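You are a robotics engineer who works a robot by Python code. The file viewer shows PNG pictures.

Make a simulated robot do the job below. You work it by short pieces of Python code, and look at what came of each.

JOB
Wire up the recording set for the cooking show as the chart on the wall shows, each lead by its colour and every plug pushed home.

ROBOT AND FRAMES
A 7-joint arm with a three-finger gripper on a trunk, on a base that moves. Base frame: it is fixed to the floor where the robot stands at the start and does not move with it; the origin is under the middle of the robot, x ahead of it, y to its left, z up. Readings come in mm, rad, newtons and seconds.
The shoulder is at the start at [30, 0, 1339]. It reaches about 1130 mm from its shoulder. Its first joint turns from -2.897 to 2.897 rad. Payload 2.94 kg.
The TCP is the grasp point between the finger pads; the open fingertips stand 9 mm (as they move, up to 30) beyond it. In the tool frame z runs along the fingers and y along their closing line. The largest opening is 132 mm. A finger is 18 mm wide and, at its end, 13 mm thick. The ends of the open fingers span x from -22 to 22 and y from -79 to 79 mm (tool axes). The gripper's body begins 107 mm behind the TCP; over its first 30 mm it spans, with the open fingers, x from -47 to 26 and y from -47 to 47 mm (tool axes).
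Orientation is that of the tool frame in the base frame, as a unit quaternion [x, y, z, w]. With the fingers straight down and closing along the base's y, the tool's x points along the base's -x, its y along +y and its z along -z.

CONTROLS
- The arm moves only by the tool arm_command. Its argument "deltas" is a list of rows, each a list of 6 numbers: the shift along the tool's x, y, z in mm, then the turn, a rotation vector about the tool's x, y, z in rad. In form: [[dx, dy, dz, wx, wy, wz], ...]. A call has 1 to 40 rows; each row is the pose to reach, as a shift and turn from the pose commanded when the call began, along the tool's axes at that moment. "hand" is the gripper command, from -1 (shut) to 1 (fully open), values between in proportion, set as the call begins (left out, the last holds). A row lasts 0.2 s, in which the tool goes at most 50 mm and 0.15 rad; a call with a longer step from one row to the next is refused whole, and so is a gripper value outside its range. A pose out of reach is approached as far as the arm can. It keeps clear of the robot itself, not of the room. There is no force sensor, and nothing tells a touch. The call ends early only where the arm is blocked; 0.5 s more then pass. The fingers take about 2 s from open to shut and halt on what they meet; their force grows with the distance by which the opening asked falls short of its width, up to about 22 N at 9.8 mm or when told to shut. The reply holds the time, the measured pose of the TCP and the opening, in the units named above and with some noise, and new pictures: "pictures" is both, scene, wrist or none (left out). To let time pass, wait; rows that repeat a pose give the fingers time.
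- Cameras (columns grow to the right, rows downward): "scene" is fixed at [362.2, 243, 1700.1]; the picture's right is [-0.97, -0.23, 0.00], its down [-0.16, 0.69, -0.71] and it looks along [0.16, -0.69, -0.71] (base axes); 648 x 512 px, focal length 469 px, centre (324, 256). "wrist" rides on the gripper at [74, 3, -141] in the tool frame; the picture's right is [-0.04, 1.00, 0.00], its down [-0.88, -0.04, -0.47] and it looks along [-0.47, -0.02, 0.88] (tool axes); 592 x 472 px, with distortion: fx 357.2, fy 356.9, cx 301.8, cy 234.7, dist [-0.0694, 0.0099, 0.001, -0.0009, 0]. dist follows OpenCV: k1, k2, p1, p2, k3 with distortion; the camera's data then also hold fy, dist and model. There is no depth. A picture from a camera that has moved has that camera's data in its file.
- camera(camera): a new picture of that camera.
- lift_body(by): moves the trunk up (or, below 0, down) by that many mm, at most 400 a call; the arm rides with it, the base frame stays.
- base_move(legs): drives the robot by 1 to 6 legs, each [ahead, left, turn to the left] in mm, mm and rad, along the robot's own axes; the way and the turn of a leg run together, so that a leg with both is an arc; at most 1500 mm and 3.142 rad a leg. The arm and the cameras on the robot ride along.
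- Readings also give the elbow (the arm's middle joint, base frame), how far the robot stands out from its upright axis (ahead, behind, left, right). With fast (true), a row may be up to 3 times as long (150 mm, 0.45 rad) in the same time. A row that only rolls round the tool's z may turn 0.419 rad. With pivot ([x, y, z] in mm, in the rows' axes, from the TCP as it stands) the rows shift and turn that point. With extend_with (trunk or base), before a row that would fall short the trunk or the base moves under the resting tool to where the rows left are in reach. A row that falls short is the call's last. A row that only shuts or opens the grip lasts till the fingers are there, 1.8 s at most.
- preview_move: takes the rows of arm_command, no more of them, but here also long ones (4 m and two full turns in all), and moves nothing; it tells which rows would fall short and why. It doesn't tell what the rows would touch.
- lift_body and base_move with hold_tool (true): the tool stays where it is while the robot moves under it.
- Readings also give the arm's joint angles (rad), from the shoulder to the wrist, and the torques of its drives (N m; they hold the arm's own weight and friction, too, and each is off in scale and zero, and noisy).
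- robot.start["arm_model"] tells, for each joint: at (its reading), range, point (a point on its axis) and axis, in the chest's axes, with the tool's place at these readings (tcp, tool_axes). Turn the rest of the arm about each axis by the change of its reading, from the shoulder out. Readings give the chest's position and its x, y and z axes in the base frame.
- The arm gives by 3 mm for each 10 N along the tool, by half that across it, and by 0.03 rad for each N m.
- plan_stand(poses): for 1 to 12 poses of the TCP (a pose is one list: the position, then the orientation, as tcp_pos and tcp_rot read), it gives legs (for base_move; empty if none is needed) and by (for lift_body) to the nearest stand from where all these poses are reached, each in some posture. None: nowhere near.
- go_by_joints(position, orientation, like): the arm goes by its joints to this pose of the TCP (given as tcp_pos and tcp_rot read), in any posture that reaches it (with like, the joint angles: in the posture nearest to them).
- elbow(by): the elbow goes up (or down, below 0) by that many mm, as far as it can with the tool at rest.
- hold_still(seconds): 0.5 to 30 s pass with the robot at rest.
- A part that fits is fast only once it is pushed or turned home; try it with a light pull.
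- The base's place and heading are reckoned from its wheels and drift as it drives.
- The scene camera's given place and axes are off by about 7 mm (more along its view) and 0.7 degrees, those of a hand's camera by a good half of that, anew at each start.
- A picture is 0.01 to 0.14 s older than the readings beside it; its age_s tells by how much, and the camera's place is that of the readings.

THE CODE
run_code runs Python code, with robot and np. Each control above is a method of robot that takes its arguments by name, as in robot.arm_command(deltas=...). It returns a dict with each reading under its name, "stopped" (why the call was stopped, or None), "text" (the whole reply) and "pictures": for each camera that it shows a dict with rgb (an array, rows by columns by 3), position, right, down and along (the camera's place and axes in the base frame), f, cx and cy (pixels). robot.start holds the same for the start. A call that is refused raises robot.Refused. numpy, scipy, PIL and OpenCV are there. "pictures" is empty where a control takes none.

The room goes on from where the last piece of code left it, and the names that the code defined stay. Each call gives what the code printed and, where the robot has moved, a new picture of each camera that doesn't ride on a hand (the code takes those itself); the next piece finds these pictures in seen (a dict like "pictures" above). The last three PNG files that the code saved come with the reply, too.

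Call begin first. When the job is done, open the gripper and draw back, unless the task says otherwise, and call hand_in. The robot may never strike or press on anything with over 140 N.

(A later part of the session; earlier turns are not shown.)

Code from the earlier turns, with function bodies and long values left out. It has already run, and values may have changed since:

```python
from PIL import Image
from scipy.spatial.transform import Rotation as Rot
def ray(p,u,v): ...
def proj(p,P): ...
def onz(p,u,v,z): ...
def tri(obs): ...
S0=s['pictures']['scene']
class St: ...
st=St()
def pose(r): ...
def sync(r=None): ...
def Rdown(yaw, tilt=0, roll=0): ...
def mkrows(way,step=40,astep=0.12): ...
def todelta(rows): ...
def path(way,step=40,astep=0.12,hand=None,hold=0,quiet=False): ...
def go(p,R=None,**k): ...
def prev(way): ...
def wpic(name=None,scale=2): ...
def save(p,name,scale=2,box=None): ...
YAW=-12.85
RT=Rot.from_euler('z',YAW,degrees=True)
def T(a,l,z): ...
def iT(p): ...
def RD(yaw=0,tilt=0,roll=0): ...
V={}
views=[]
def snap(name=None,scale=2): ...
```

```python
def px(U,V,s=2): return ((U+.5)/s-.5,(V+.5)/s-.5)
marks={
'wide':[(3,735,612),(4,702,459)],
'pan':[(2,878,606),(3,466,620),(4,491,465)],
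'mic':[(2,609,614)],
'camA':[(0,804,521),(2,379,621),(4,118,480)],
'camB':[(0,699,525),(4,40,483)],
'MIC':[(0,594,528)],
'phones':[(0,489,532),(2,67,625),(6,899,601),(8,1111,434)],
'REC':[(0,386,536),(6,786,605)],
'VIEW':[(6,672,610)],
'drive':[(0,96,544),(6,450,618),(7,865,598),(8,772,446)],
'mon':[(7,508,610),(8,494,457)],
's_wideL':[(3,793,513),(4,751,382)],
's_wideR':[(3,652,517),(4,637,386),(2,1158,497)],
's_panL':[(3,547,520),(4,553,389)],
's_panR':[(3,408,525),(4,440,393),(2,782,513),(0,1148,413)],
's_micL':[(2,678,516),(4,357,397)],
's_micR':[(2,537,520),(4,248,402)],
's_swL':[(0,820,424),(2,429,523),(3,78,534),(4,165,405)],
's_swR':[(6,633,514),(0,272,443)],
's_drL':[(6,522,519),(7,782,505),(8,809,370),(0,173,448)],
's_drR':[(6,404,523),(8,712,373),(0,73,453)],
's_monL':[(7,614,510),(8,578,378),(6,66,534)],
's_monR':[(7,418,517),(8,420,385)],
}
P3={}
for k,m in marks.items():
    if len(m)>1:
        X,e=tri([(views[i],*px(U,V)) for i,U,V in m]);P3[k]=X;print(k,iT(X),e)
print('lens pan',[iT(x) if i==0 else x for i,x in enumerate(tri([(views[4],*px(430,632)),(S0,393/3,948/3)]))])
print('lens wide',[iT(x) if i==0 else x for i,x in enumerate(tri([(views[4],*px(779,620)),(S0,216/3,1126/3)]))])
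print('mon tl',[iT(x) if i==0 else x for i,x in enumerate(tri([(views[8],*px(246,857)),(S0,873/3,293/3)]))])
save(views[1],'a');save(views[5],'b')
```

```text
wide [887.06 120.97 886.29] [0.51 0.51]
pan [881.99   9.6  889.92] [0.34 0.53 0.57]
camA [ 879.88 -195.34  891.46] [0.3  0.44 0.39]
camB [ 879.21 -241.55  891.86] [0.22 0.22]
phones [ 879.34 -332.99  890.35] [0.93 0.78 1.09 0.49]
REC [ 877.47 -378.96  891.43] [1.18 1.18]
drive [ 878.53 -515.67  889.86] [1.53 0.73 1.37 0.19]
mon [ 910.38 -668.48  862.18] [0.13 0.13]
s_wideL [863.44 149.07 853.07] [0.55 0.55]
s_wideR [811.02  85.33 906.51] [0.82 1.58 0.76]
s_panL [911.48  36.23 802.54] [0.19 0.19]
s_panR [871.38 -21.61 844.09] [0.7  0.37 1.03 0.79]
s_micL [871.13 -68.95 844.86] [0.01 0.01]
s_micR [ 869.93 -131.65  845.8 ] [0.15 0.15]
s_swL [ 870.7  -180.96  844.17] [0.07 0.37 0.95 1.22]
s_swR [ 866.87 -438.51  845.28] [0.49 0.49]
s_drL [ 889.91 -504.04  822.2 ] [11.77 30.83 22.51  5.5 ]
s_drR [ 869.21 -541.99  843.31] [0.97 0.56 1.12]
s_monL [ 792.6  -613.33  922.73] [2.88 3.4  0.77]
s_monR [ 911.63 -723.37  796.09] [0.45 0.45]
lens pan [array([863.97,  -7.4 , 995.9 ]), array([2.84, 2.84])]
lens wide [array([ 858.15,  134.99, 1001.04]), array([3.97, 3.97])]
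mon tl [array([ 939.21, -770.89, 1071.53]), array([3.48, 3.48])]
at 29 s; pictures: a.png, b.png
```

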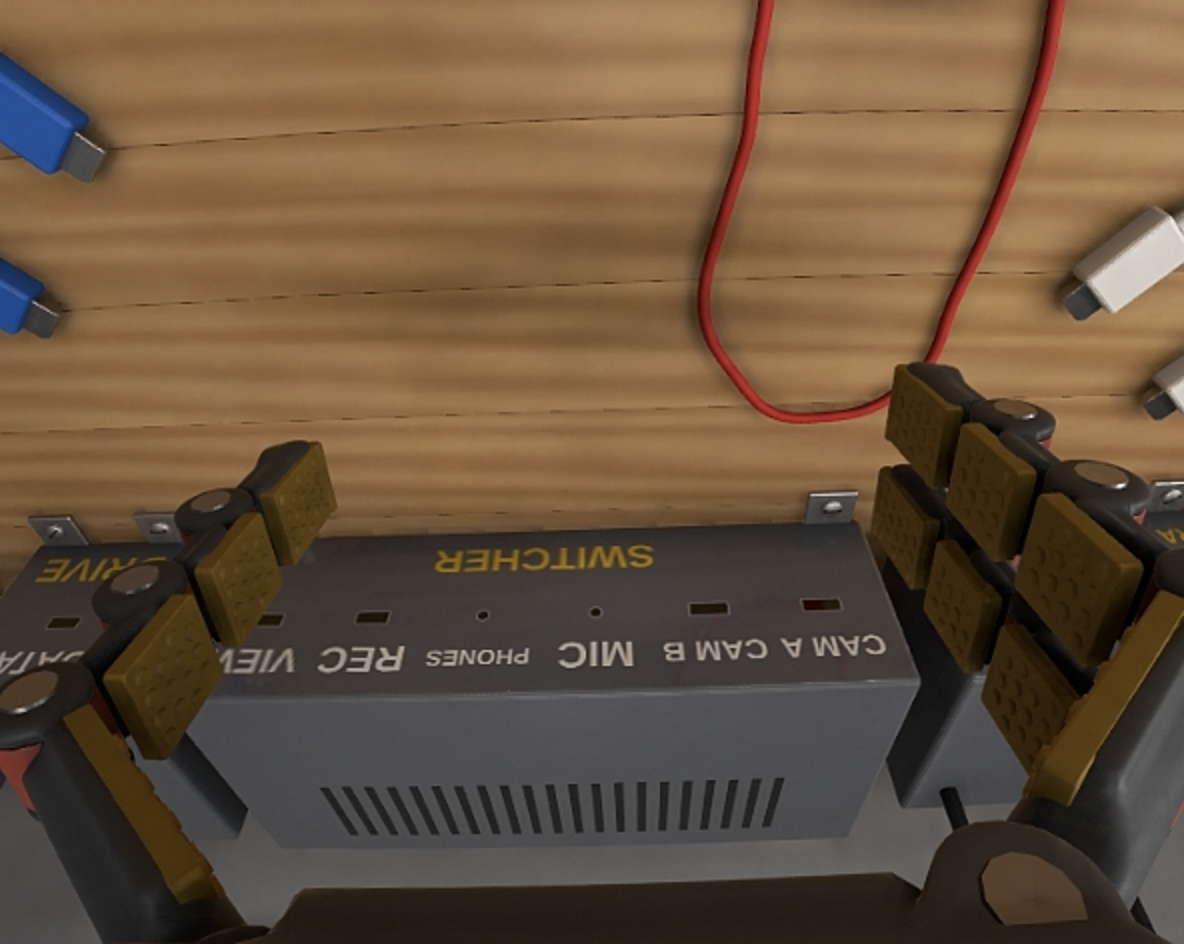

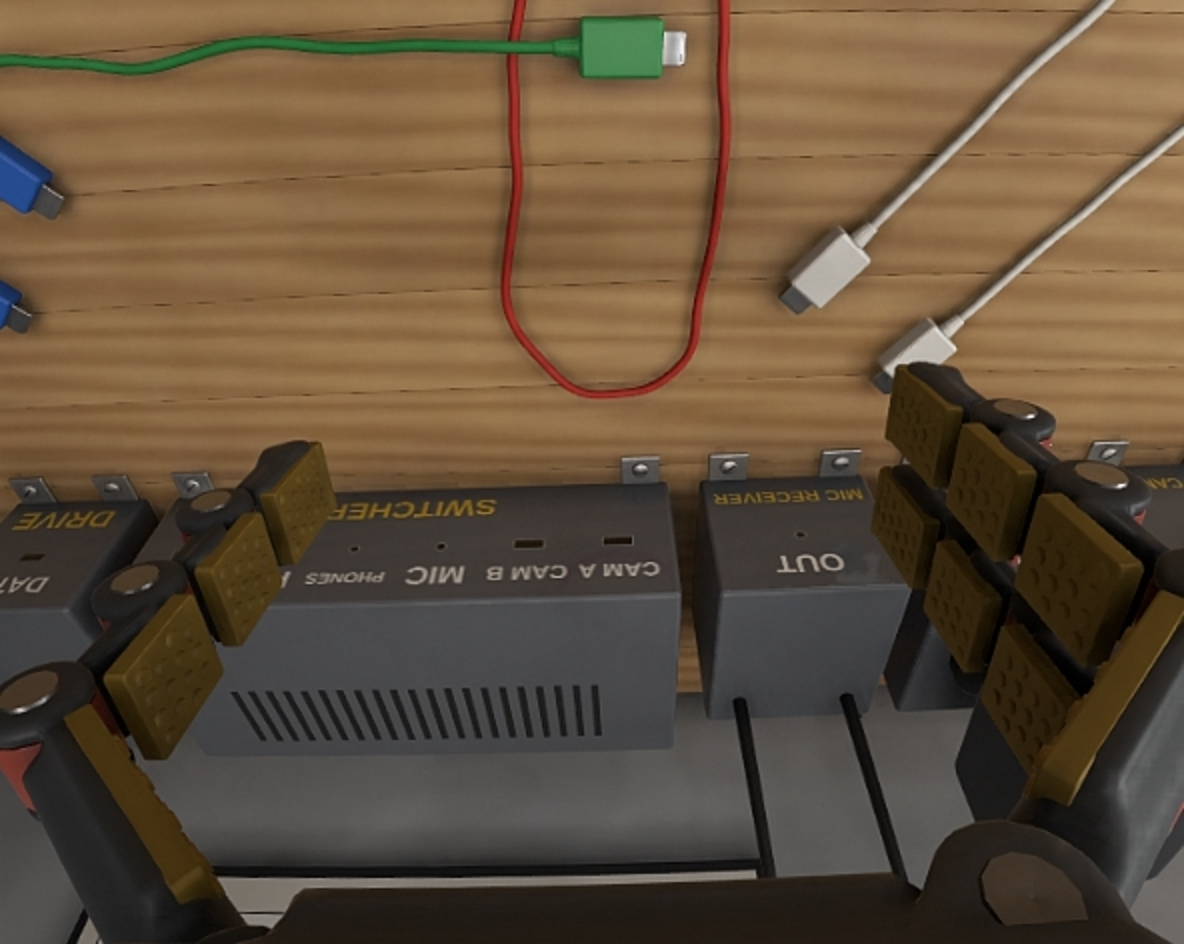

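```python
def spic(name=None,scale=2,box=None):
    p=robot.camera(camera='scene')['pictures']['scene']
    if name: save(p,name,scale,box)
    return p
def grip(h,n=None):
    r=robot.arm_command(deltas=[[0]*6]*(n or 1),hand=float(h)); st.r=r; st.hand=h; print('width',r['width'],r['stopped']); return r
def h_of(w): return 2*w/132.2-1
sr,sd,sa=[np.array(S0[k]) for k in ('right','down','along')]
Rs=Rot.from_matrix(np.array([sr,np.cross(sd,sr),sd]).T)
print(Rs.as_matrix())
Ps=S0['position']+420*sa
go(T(600,-300,1200),RD(0,10))
prev([(Ps,Rs)])
```

```text
[[-0.97 -0.16 -0.16]
 [-0.23  0.69  0.69]
 [ 0.    0.71 -0.71]]
at [ 518.3 -423.  1200.9] err [0.05 2.93 0.9 ] rot err deg [-0.38 -0.    0.02] w 132.2
every row is in reach
at 32 s; pictures: scene
```

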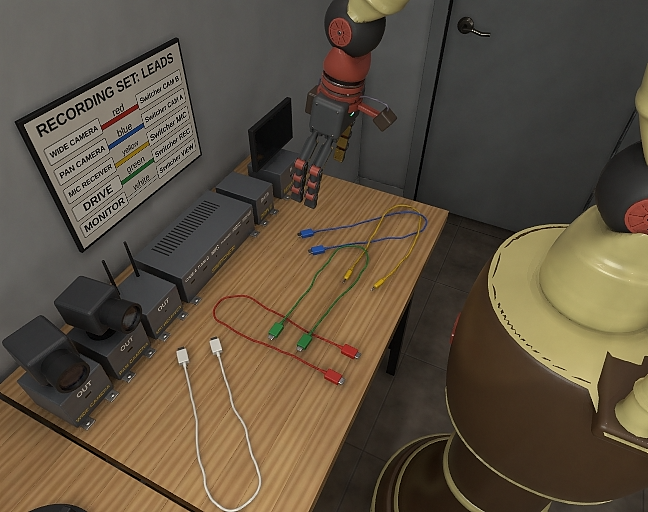

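```python
r=go(Ps,Rs,hold=2); print(r['joint angles'])
grip(h_of(22)); robot.hold_still(seconds=1)
Sa=spic('a',4,(200,30,460,330)); Wa=wpic('b')
print(proj(Sa,[st.p+st.R.apply(x) for x in [(0,0,0),(0,0,30),(22,0,0),(0,0,-107)]]))
```

```text
at [ 429.9  -43.5 1403.9] err [-0.55  2.29  1.03] rot err deg [-0.2   0.15  0.08] w 132.2
[-0.365, -0.021, 0.044, 2.159, 0.846, 1.213, -0.515]
width 22.4 None
[[323.89 255.97]
 [323.89 289.48]
 [348.46 255.98]
 [323.89 136.48]]
at 39 s; pictures: scene, a.png, b.png
```

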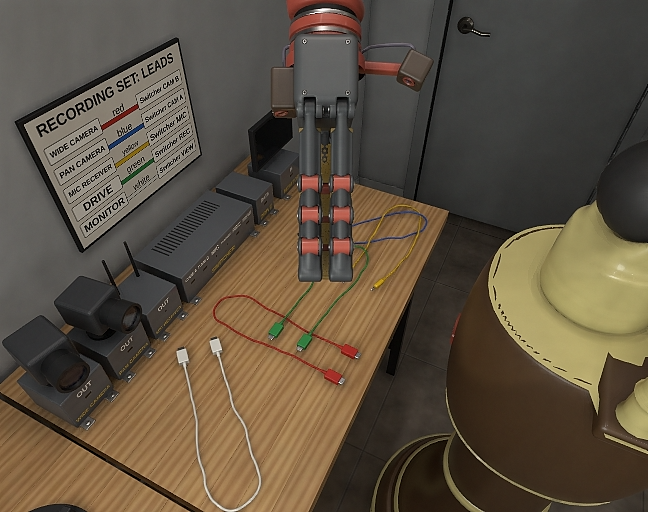

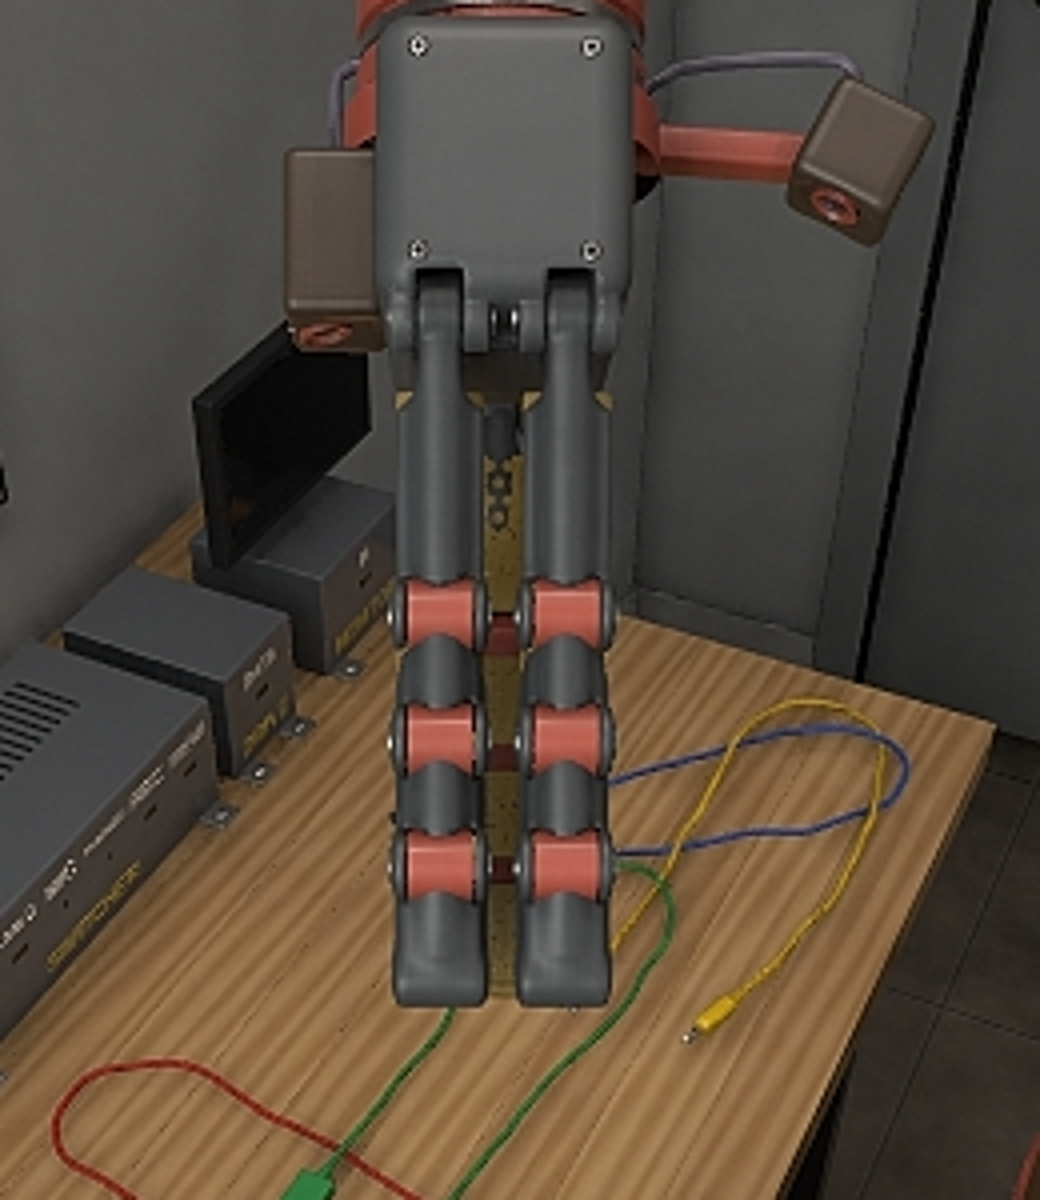

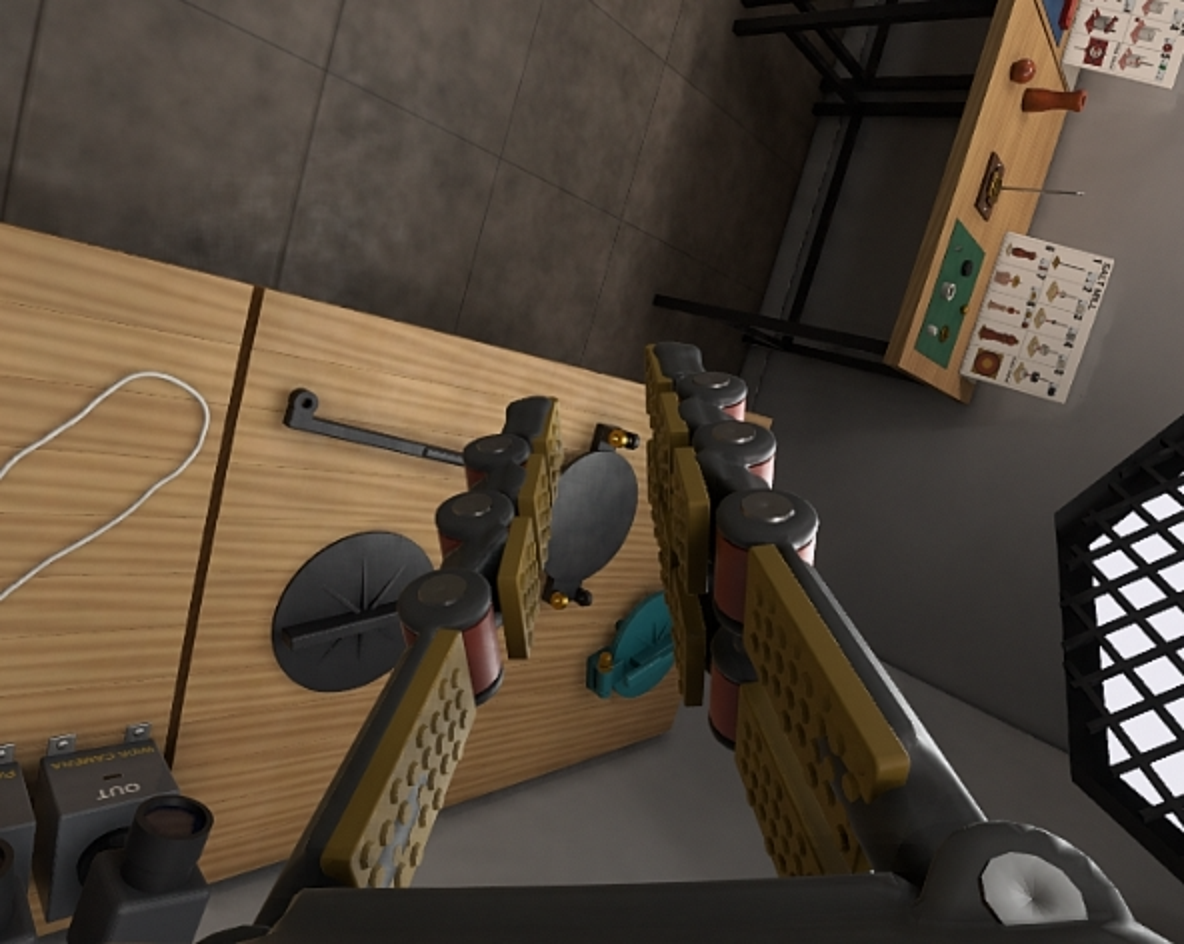

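```python
Rs2=Rs*Rot.from_euler('z',90,degrees=True)
Rs3=Rs*Rot.from_euler('z',-90,degrees=True)
prev([(Ps,Rs2)]);prev([(Ps,Rs3)])
r=go(Ps,Rs2,hold=2,astep=0.2 if False else 0.14); print(r['joint angles'])
ims=[];Sp={}
for w in (40,22,10,0):
    grip(h_of(w)); robot.hold_still(seconds=0.7)
    p=spic(); Sp[w]=p; ims.append(Image.fromarray(p['rgb']).crop((264,100,384,310)).resize((480,840),Image.BICUBIC))
    if w==10: W10=wpic('b')
o=Image.new('RGB',(1920,840))
for i,m in enumerate(ims): o.paste(m,(480*i,0))
o.save('a.png')
print((proj(p,[st.p+st.R.apply(x) for x in [(0,0,0),(0,0,30),(0,11,0),(0,0,-107)]])-[264,100])*4)
```

```text
every row is in reach
every row is in reach
at [ 429.8  -42.1 1402.4] err [-0.65  3.69 -0.47] rot err deg [-0.2  -0.07 -0.05] w 22.4
[-0.363, -0.007, 0.016, 2.176, 0.848, 1.211, 1.049]
width 40.3 None
width 22.4 None
width 10.4 None
width 0.2 None
[[239.57 623.9 ]
 [239.57 757.91]
 [190.43 623.9 ]
 [239.56 145.91]]
at 48 s; pictures: scene, b.png, a.png
```

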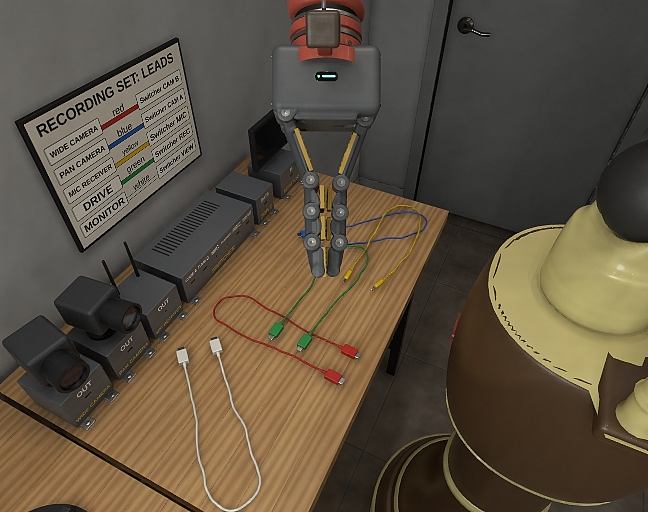

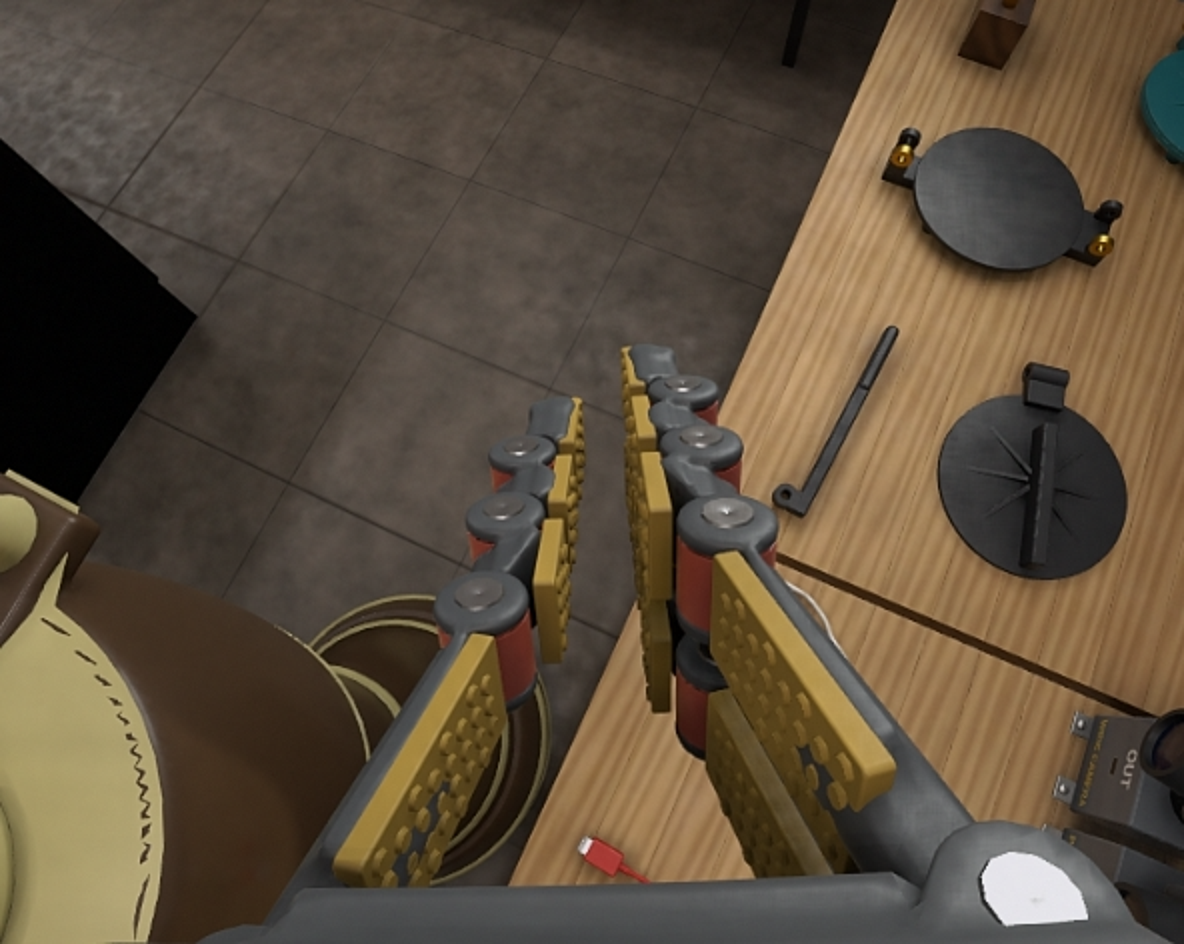

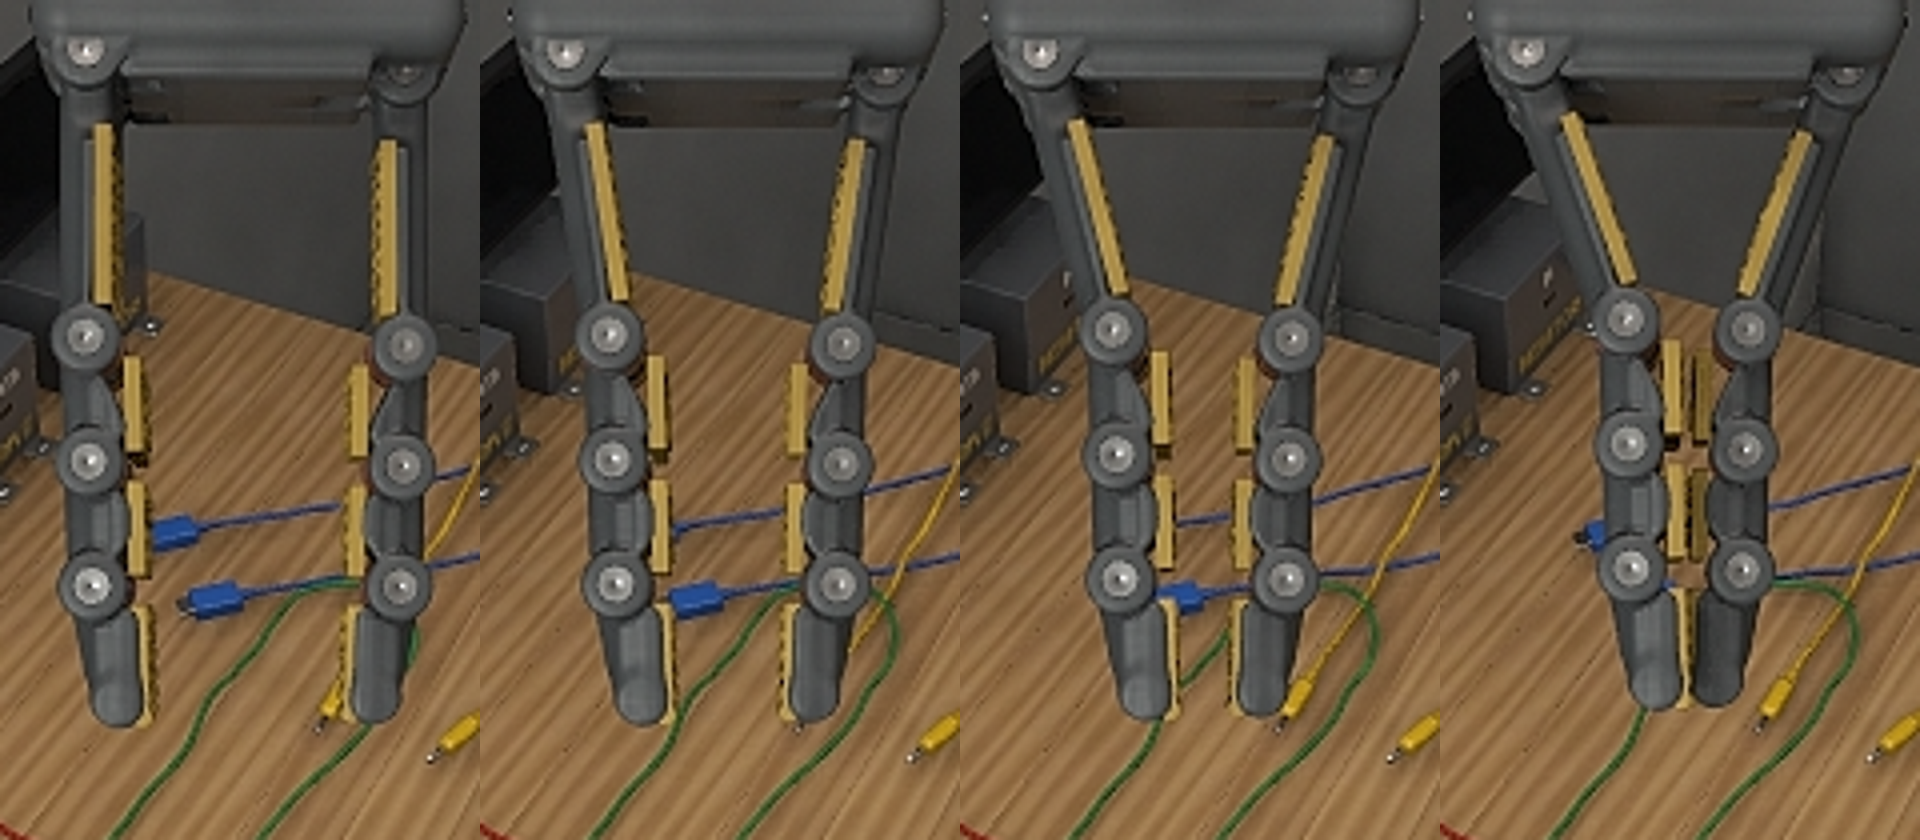

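```python
go(T(520,-150,1300),RD(0,0),hand=1.0)
go(T(600,-170,1100),RD(0,0))
cal=[]
def snap2(name=None,scale=2):
    robot.hold_still(seconds=0.5)
    p=wpic(name,scale); p['cmd']=(st.p.copy(),st.R); cal.append(p); return p
def look(tgt,yaw,tilt,dist,roll=0,**k):
    R=RD(yaw,tilt,roll); d=R.apply([-0.33,0,0.944])
    cam=tgt-d*dist
    p=cam-R.apply([74,3,-141])
    return p,R
tg=T(625,-175,850)
L=[look(tg,0,0,240),look(tg,60,0,240),look(tg,120,-10,240),look(tg,90,20,260),look(tg,-60,0,240),look(tg,-110,-10,240),look(tg,0,-20,230),look(tg,0,25,260)]
for p,R in L: print(iT(p))
prev(L[:4])
r=go(*L[0],hold=1); snap2('a'); print(r['joint angles'])
```

```text
at [ 471.  -259.1 1300.3] err [-2.62  2.79  0.3 ] rot err deg [-0.11  0.01 -0.01] w 132.2
at [ 548.5 -296.8 1098. ] err [ 1.33  2.38 -2.  ] rot err deg [-0.23  0.03 -0.12] w 132.2
[ 619.8  -178.    935.56]
[ 625.   -181.    935.56]
[ 622.73 -165.07  935.16]
[ 628.   -221.81  944.11]
[ 619.8  -172.    935.56]
[ 618.85 -183.12  935.16]
[ 649.25 -178.    922.18]
[ 570.17 -178.    939.67]
every row is in reach
at [ 562.7 -310.1  936.9] err [-1.99  1.29  1.34] rot err deg [-0.24 -0.09 -0.12] w 132.2
[-0.176, 0.66, 0.414, 1.836, -0.019, 0.225, 0.19]
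at 56 s; pictures: scene, a.png
```

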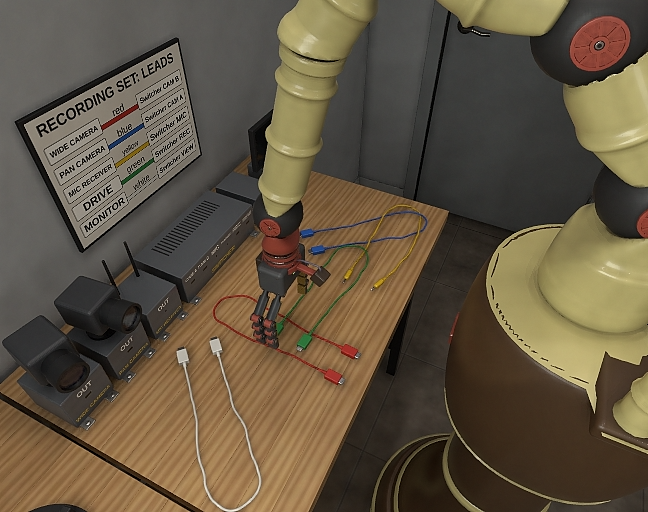

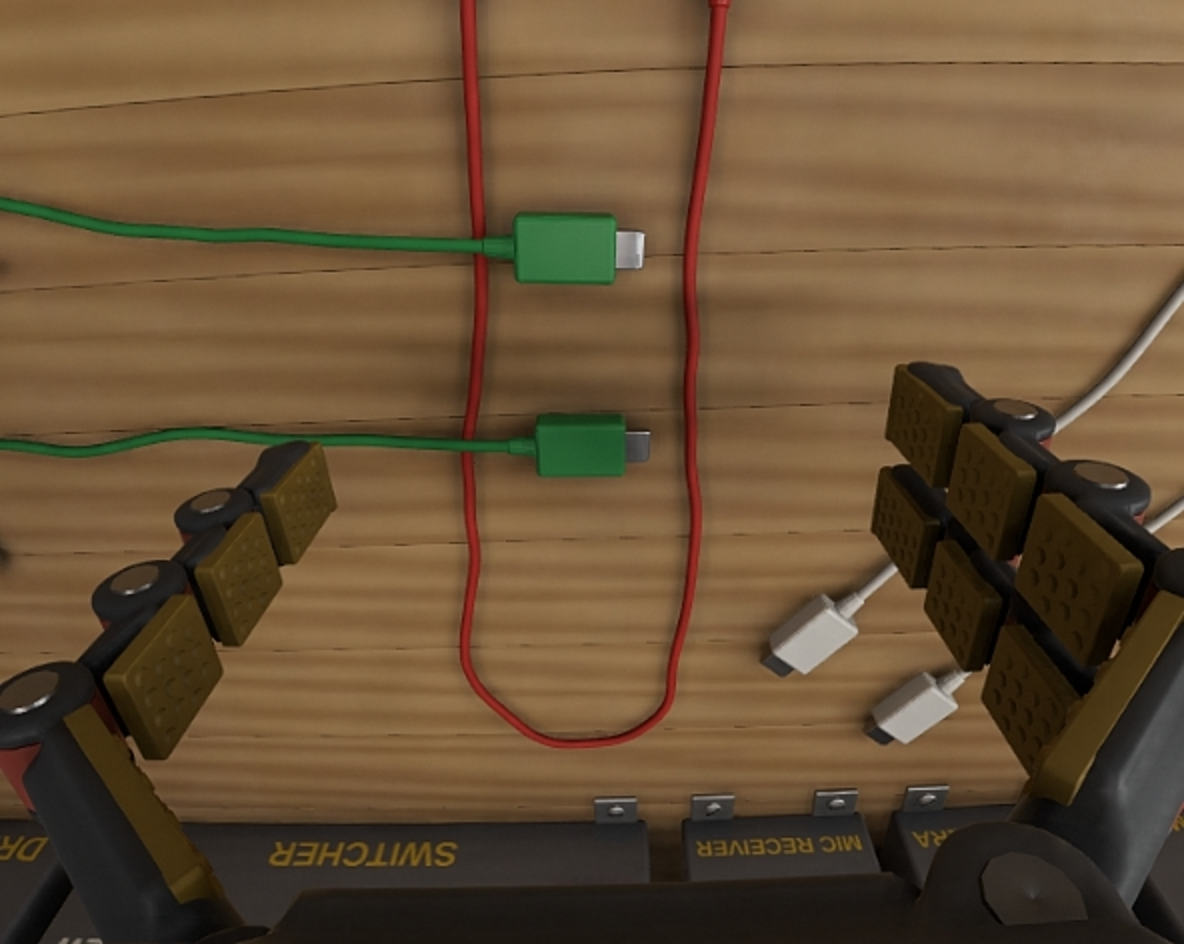

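```python
for i,idx in enumerate([7,1,3,2]):
    r=go(*L[idx],hold=1); snap2('a' if idx==3 else None); print(r['joint angles'])
r=go(*L[1]); r=go(*L[0])
for idx in [6,4,5]:
    r=go(*L[idx],hold=1); snap2('b' if idx==5 else None); print(r['joint angles'])
r=go(*L[4]); r=go(*L[0],hold=1); snap2()
o=Image.new('RGB',(592*3,472*3))
for i,p in enumerate(cal): o.paste(Image.fromarray(p['rgb']),(592*(i%3),472*(i//3)))
o.save('c.png')
for v in cal:
    Rc=np.array([v['right'],v['down'],v['along']]).T
    print(v['cmd'][1].inv().apply(v['position']-v['cmd'][0]), np.degrees(Rot.from_matrix(v['cmd'][1].inv().as_matrix()@Rc).as_rotvec()))
```

```text
at [ 525.5 -300.9  939.5] err [ 9.2  -0.55 -0.17] rot err deg [1.08 5.18 0.01] w 132.2
[-0.234, -0.253, 1.585, 1.428, -1.08, 0.089, 1.295]
at [ 563.9 -313.3  931.2] err [-5.19  2.17 -4.36] rot err deg [  2.58  -1.88 -16.29] w 132.2
[-0.147, 0.93, -0.18, 2.204, -2.864, -0.154, 2.244]
at [ 544.8 -350.   938.8] err [-18.14   5.92  -5.31] rot err deg [  2.49  -1.93 -16.48] w 132.2
[0.129, 0.834, 0.035, 2.176, -1.597, -0.396, 0.192]
at [ 561.5 -313.9  934.8] err [ -8.92 -14.47  -0.36] rot err deg [ 12.39  -2.7  -25.42] w 132.2
[-0.15, 0.911, -0.162, 2.224, -2.834, -0.106, 1.337]
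at [ 555.  -326.7  930.9] err [-14.09 -11.23  -4.66] rot err deg [ 12.51  -2.62 -25.35] w 132.2
at [ 551.  -320.9  932.2] err [-13.69  -9.51  -3.36] rot err deg [ 12.28  -2.66 -25.45] w 132.2
at [ 576.3 -336.7  916.3] err [-17.1  -18.77  -5.88] rot err deg [ 12.35  -3.17 -25.34] w 132.2
[0.052, 1.098, -0.199, 1.92, -2.599, -0.693, 3.0]
at [ 576.4 -336.5  916.8] err [ 10.37 -30.97 -18.76] rot err deg [25.84  2.55 36.14] w 132.2
[0.052, 1.098, -0.199, 1.922, -2.597, -0.693, 3.002]
at [ 574.9 -336.5  916.7] err [ 12.27 -20.33 -18.46] rot err deg [ 16.09 -11.35  84.47] w 132.2
[0.056, 1.1, -0.197, 1.92, -2.588, -0.698, 2.997]
at [ 565.4 -332.5  918.7] err [ -0.63 -26.97 -16.86] rot err deg [ 16.   -11.49  84.19] w 132.2
at [ 569.9 -332.9  917.3] err [  5.21 -21.51 -18.26] rot err deg [ 15.98 -11.45  84.15] w 132.2
[  74.65    6.24 -140.04] [-21.9  -23.22  90.31]
[  52.02    6.32 -142.57] [-17.59 -18.99  90.96]
[  78.13   30.22 -133.84] [-22.01 -29.19 105.89]
[  75.1    56.88 -128.74] [-16.31 -34.41 102.5 ]
[  97.01   55.66 -121.33] [-25.42 -39.72 113.55]
[  87.04  -42.16 -126.9 ] [-35.35 -10.69 113.77]
[ -37.2   -31.6  -135.94] [-10.64   7.7   58.19]
[ -14.05    5.48 -141.43] [-6.53  1.31  8.59]
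[ -14.71 -131.44  -95.74] [-44.85   5.3    9.35]
at 82 s; pictures: scene, a.png, b.png, c.png
```

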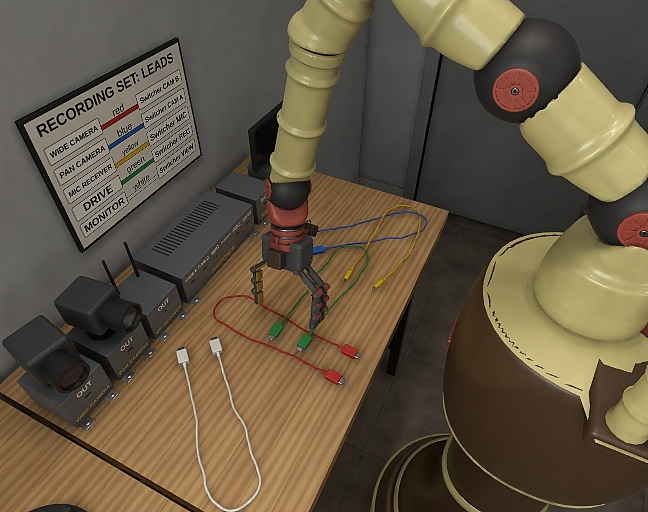

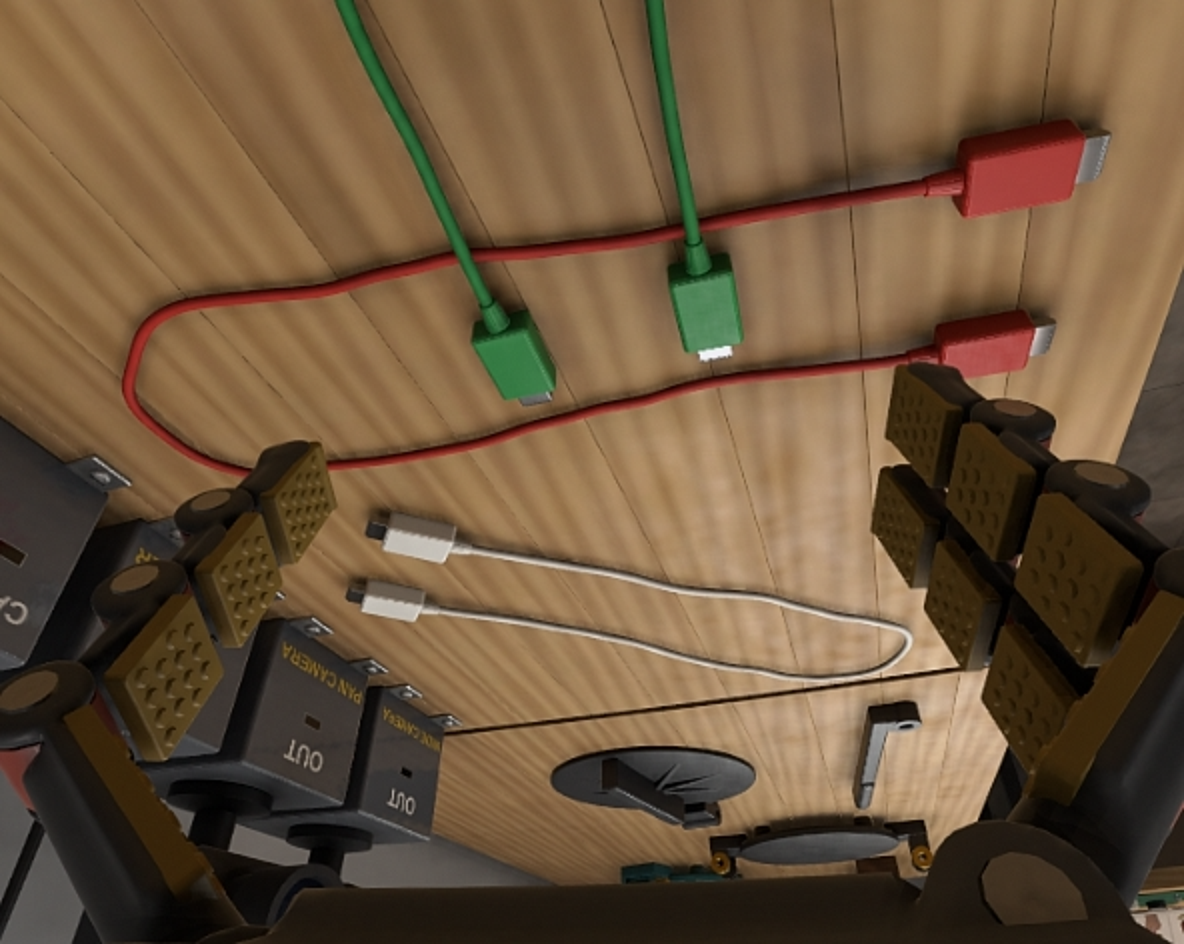

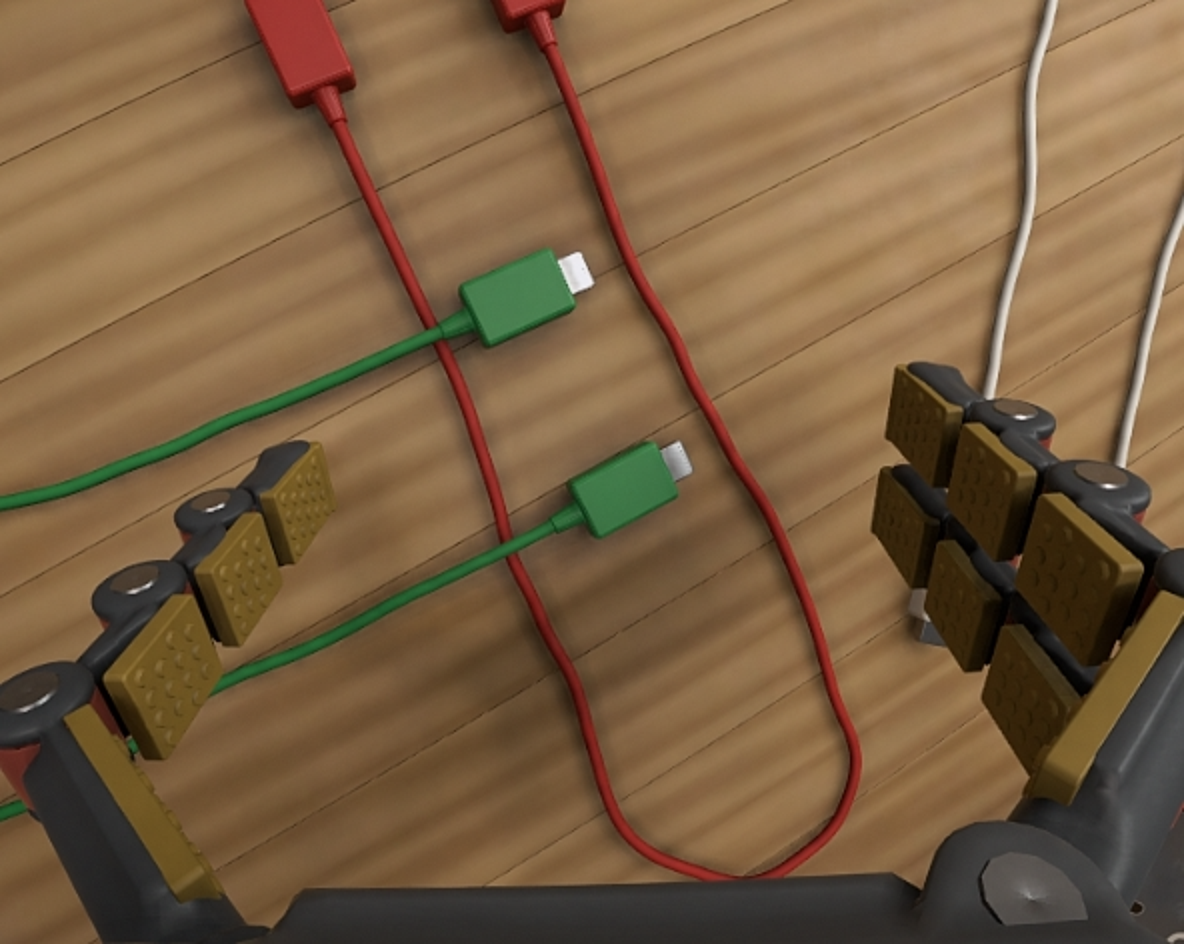

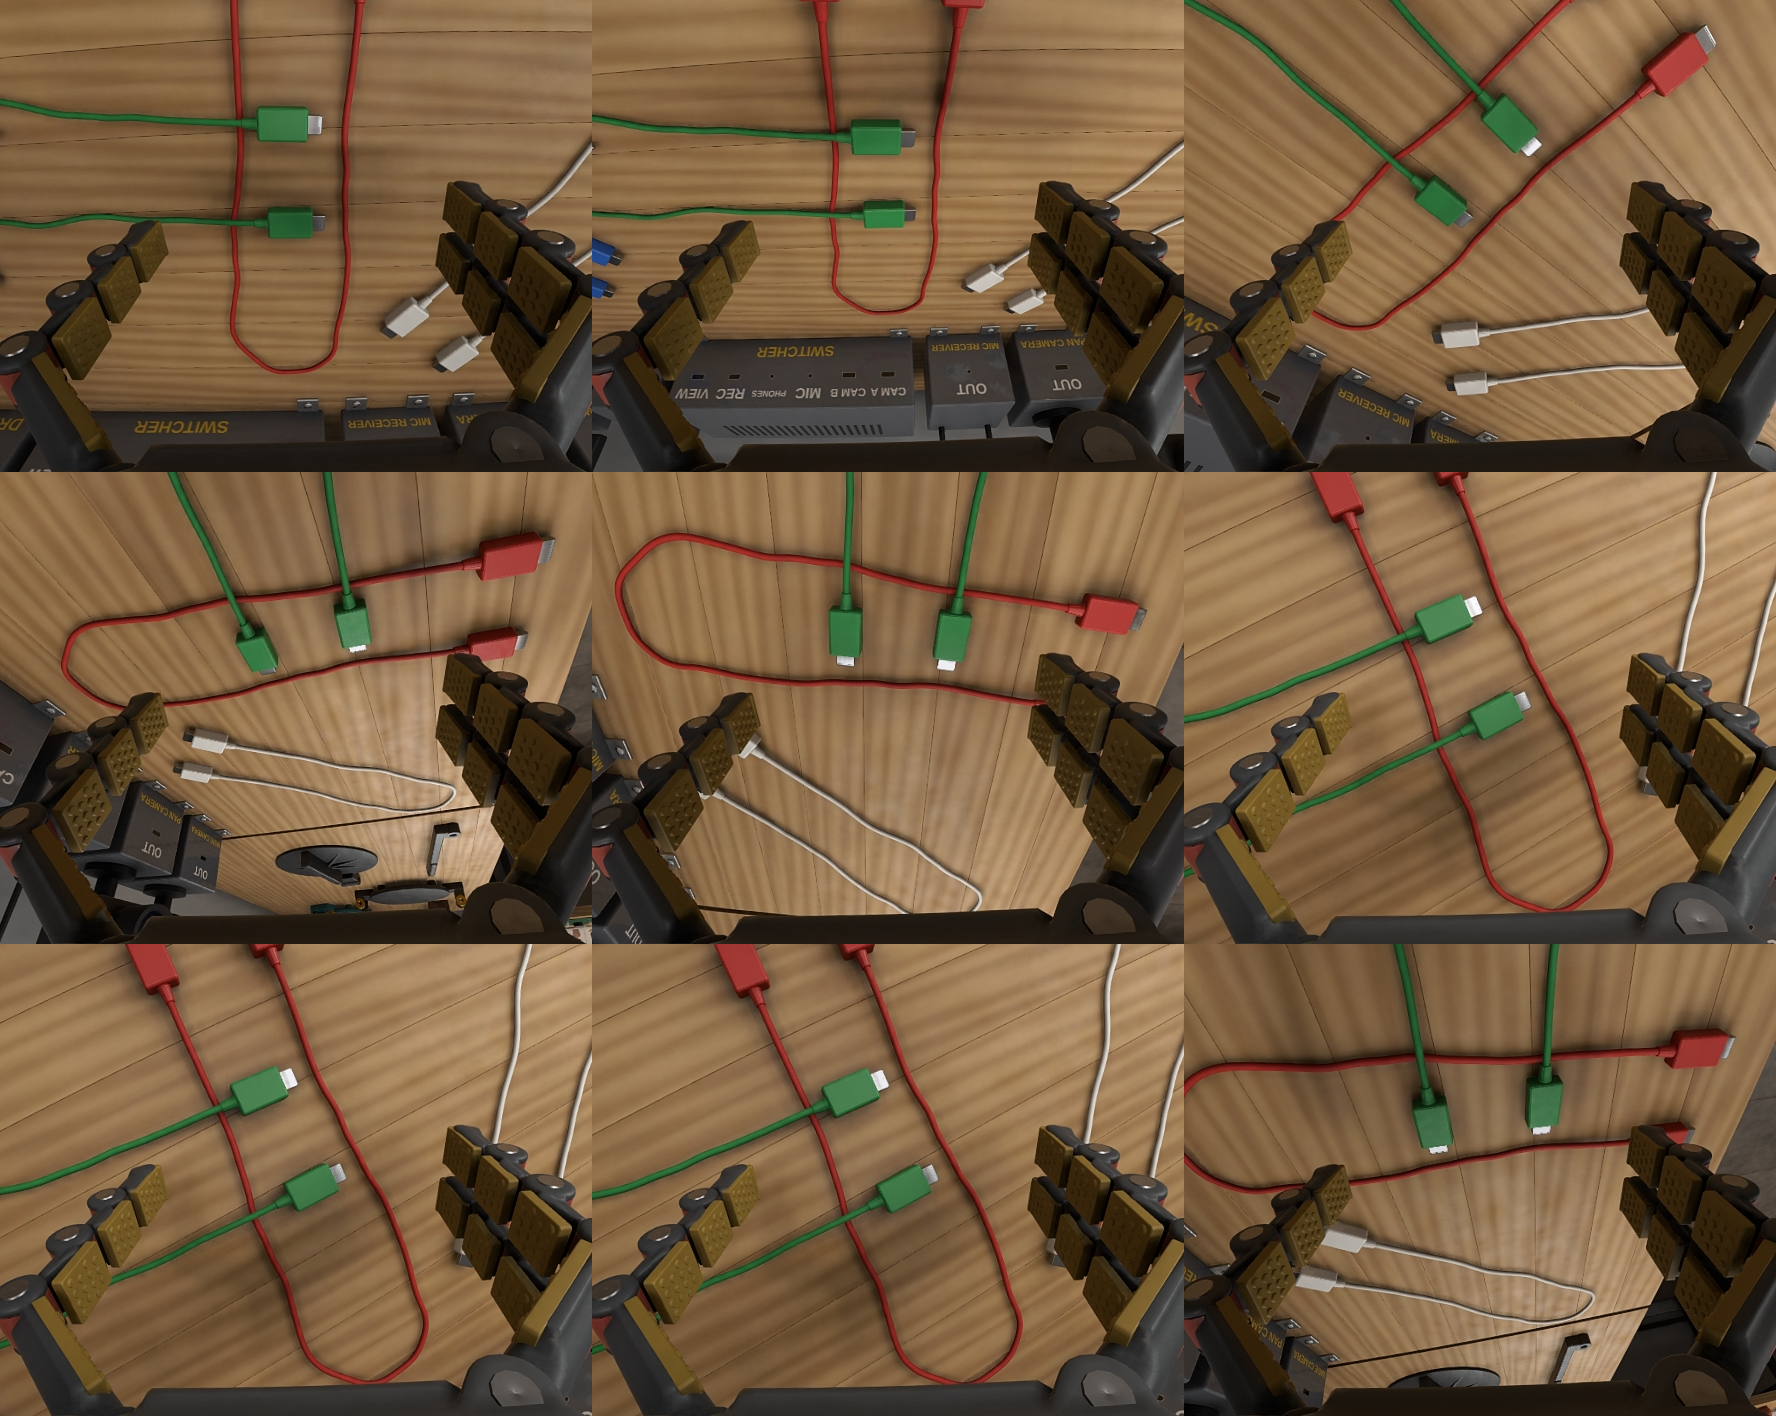

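```python
print(st.r['text'])
r=sync(); print(r['joint angles'])
class Short(Exception): pass
def path(way,step=40,astep=0.12,hand=None,hold=0,quiet=False,check=True,tol=7,atol=2.5):
    rows=mkrows(way,step,astep); rows+= [rows[-1]]*hold
    while rows:
        ch,rows=rows[:40],rows[40:]
        kw={}
        if check:
            t=robot.preview_move(deltas=todelta(ch))['text']
            if 'every row is in reach' not in t: raise Short('preview: '+t)
        if hand is not None: kw['hand']=float(hand); st.hand=hand
        r=robot.arm_command(deltas=todelta(ch),**kw); st.r=r
        p,R=pose(r)
        ep=np.linalg.norm(p-ch[-1][0]); er=np.degrees((R*ch[-1][1].inv()).magnitude())
        if r['stopped'] or ep>tol or er>atol or 'short' in r['text']:
            print(r['text']); sync(); raise Short(f'stopped={r["stopped"]} ep={ep:.1f} er={er:.1f}')
        st.p,st.R=ch[-1]
    if not quiet: print('at',iT(p),'err',iT(p-st.p),'rot',np.degrees((R*st.R.inv()).as_rotvec()),'w',r['width'],'q',np.array(r['joint angles']))
    return r
go(st.p+[0,0,150])
r=robot.go_by_joints(position=list(T(600,-250,1150)),orientation=list(RD(0,0).as_quat()),like=[0,0.3,0.43,1.7,0,0.7,0]); print(r['text']); sync()
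```

```text
time_s: 81.3
tcp_pos: [569.9, -332.9, 917.3]
tcp_rot: [-0.581, 0.799, 0.136, 0.076]
width: 132.2
joint angles: [0.028, 0.967, -0.08, 2.016, -2.424, -0.456, 0.942]
joint torques: [1.12, -17.88, -15.96, -4.44, 0.53, -0.65, -0.61]
elbow: [439.9, -379.7, 1569.6]
joints allow a turn about the tool's z of: [1.92, -3.84]
trunk travel left (down, up): [-396.0, 144.0]
robot x, y, heading: [38.0, -275.9, -0.23]
stands out: [626.0, 275.0, 270.0, 270.0]
chest position: [47.4, -275.5, 1331.1]
chest axes: [[0.9735, -0.2287, -0.0056], [0.2287, 0.9735, -0.0009], [0.0057, -0.0004, 1.0]]
[0.028, 0.967, -0.08, 2.016, -2.424, -0.456, 0.944]
at [ 630.65 -199.44 1067.1 ] err [ 0.96 -1.52 -0.1 ] rot [-0.09 -0.07 -0.01] w 132.2 q [ 0.03  0.69 -0.14  2.11 -2.65 -0.65  1.2 ]
time_s: 88.0
tcp_pos: [530.2, -377.4, 1149.9]
tcp_rot: [0.113, 0.994, -0.002, 0.001]
width: 132.2
joint angles: [-0.028, 0.319, 0.016, 2.166, -0.005, 0.634, 0.026]
joint torques: [2.14, -11.08, -16.33, -12.25, 0.57, 0.3, -0.41]
elbow: [247.7, -316.3, 1729.0]
trunk travel left (down, up): [-396.0, 144.0]
robot x, y, heading: [38.0, -275.9, -0.23]
stands out: [552.0, 275.0, 271.0, 270.0]
chest position: [45.0, -276.4, 1316.0]
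chest axes: [[0.9735, -0.2287, -0.0041], [0.2287, 0.9735, -0.0011], [0.0042, 0.0001, 1.0]]
at 89 s; pictures: scene
```

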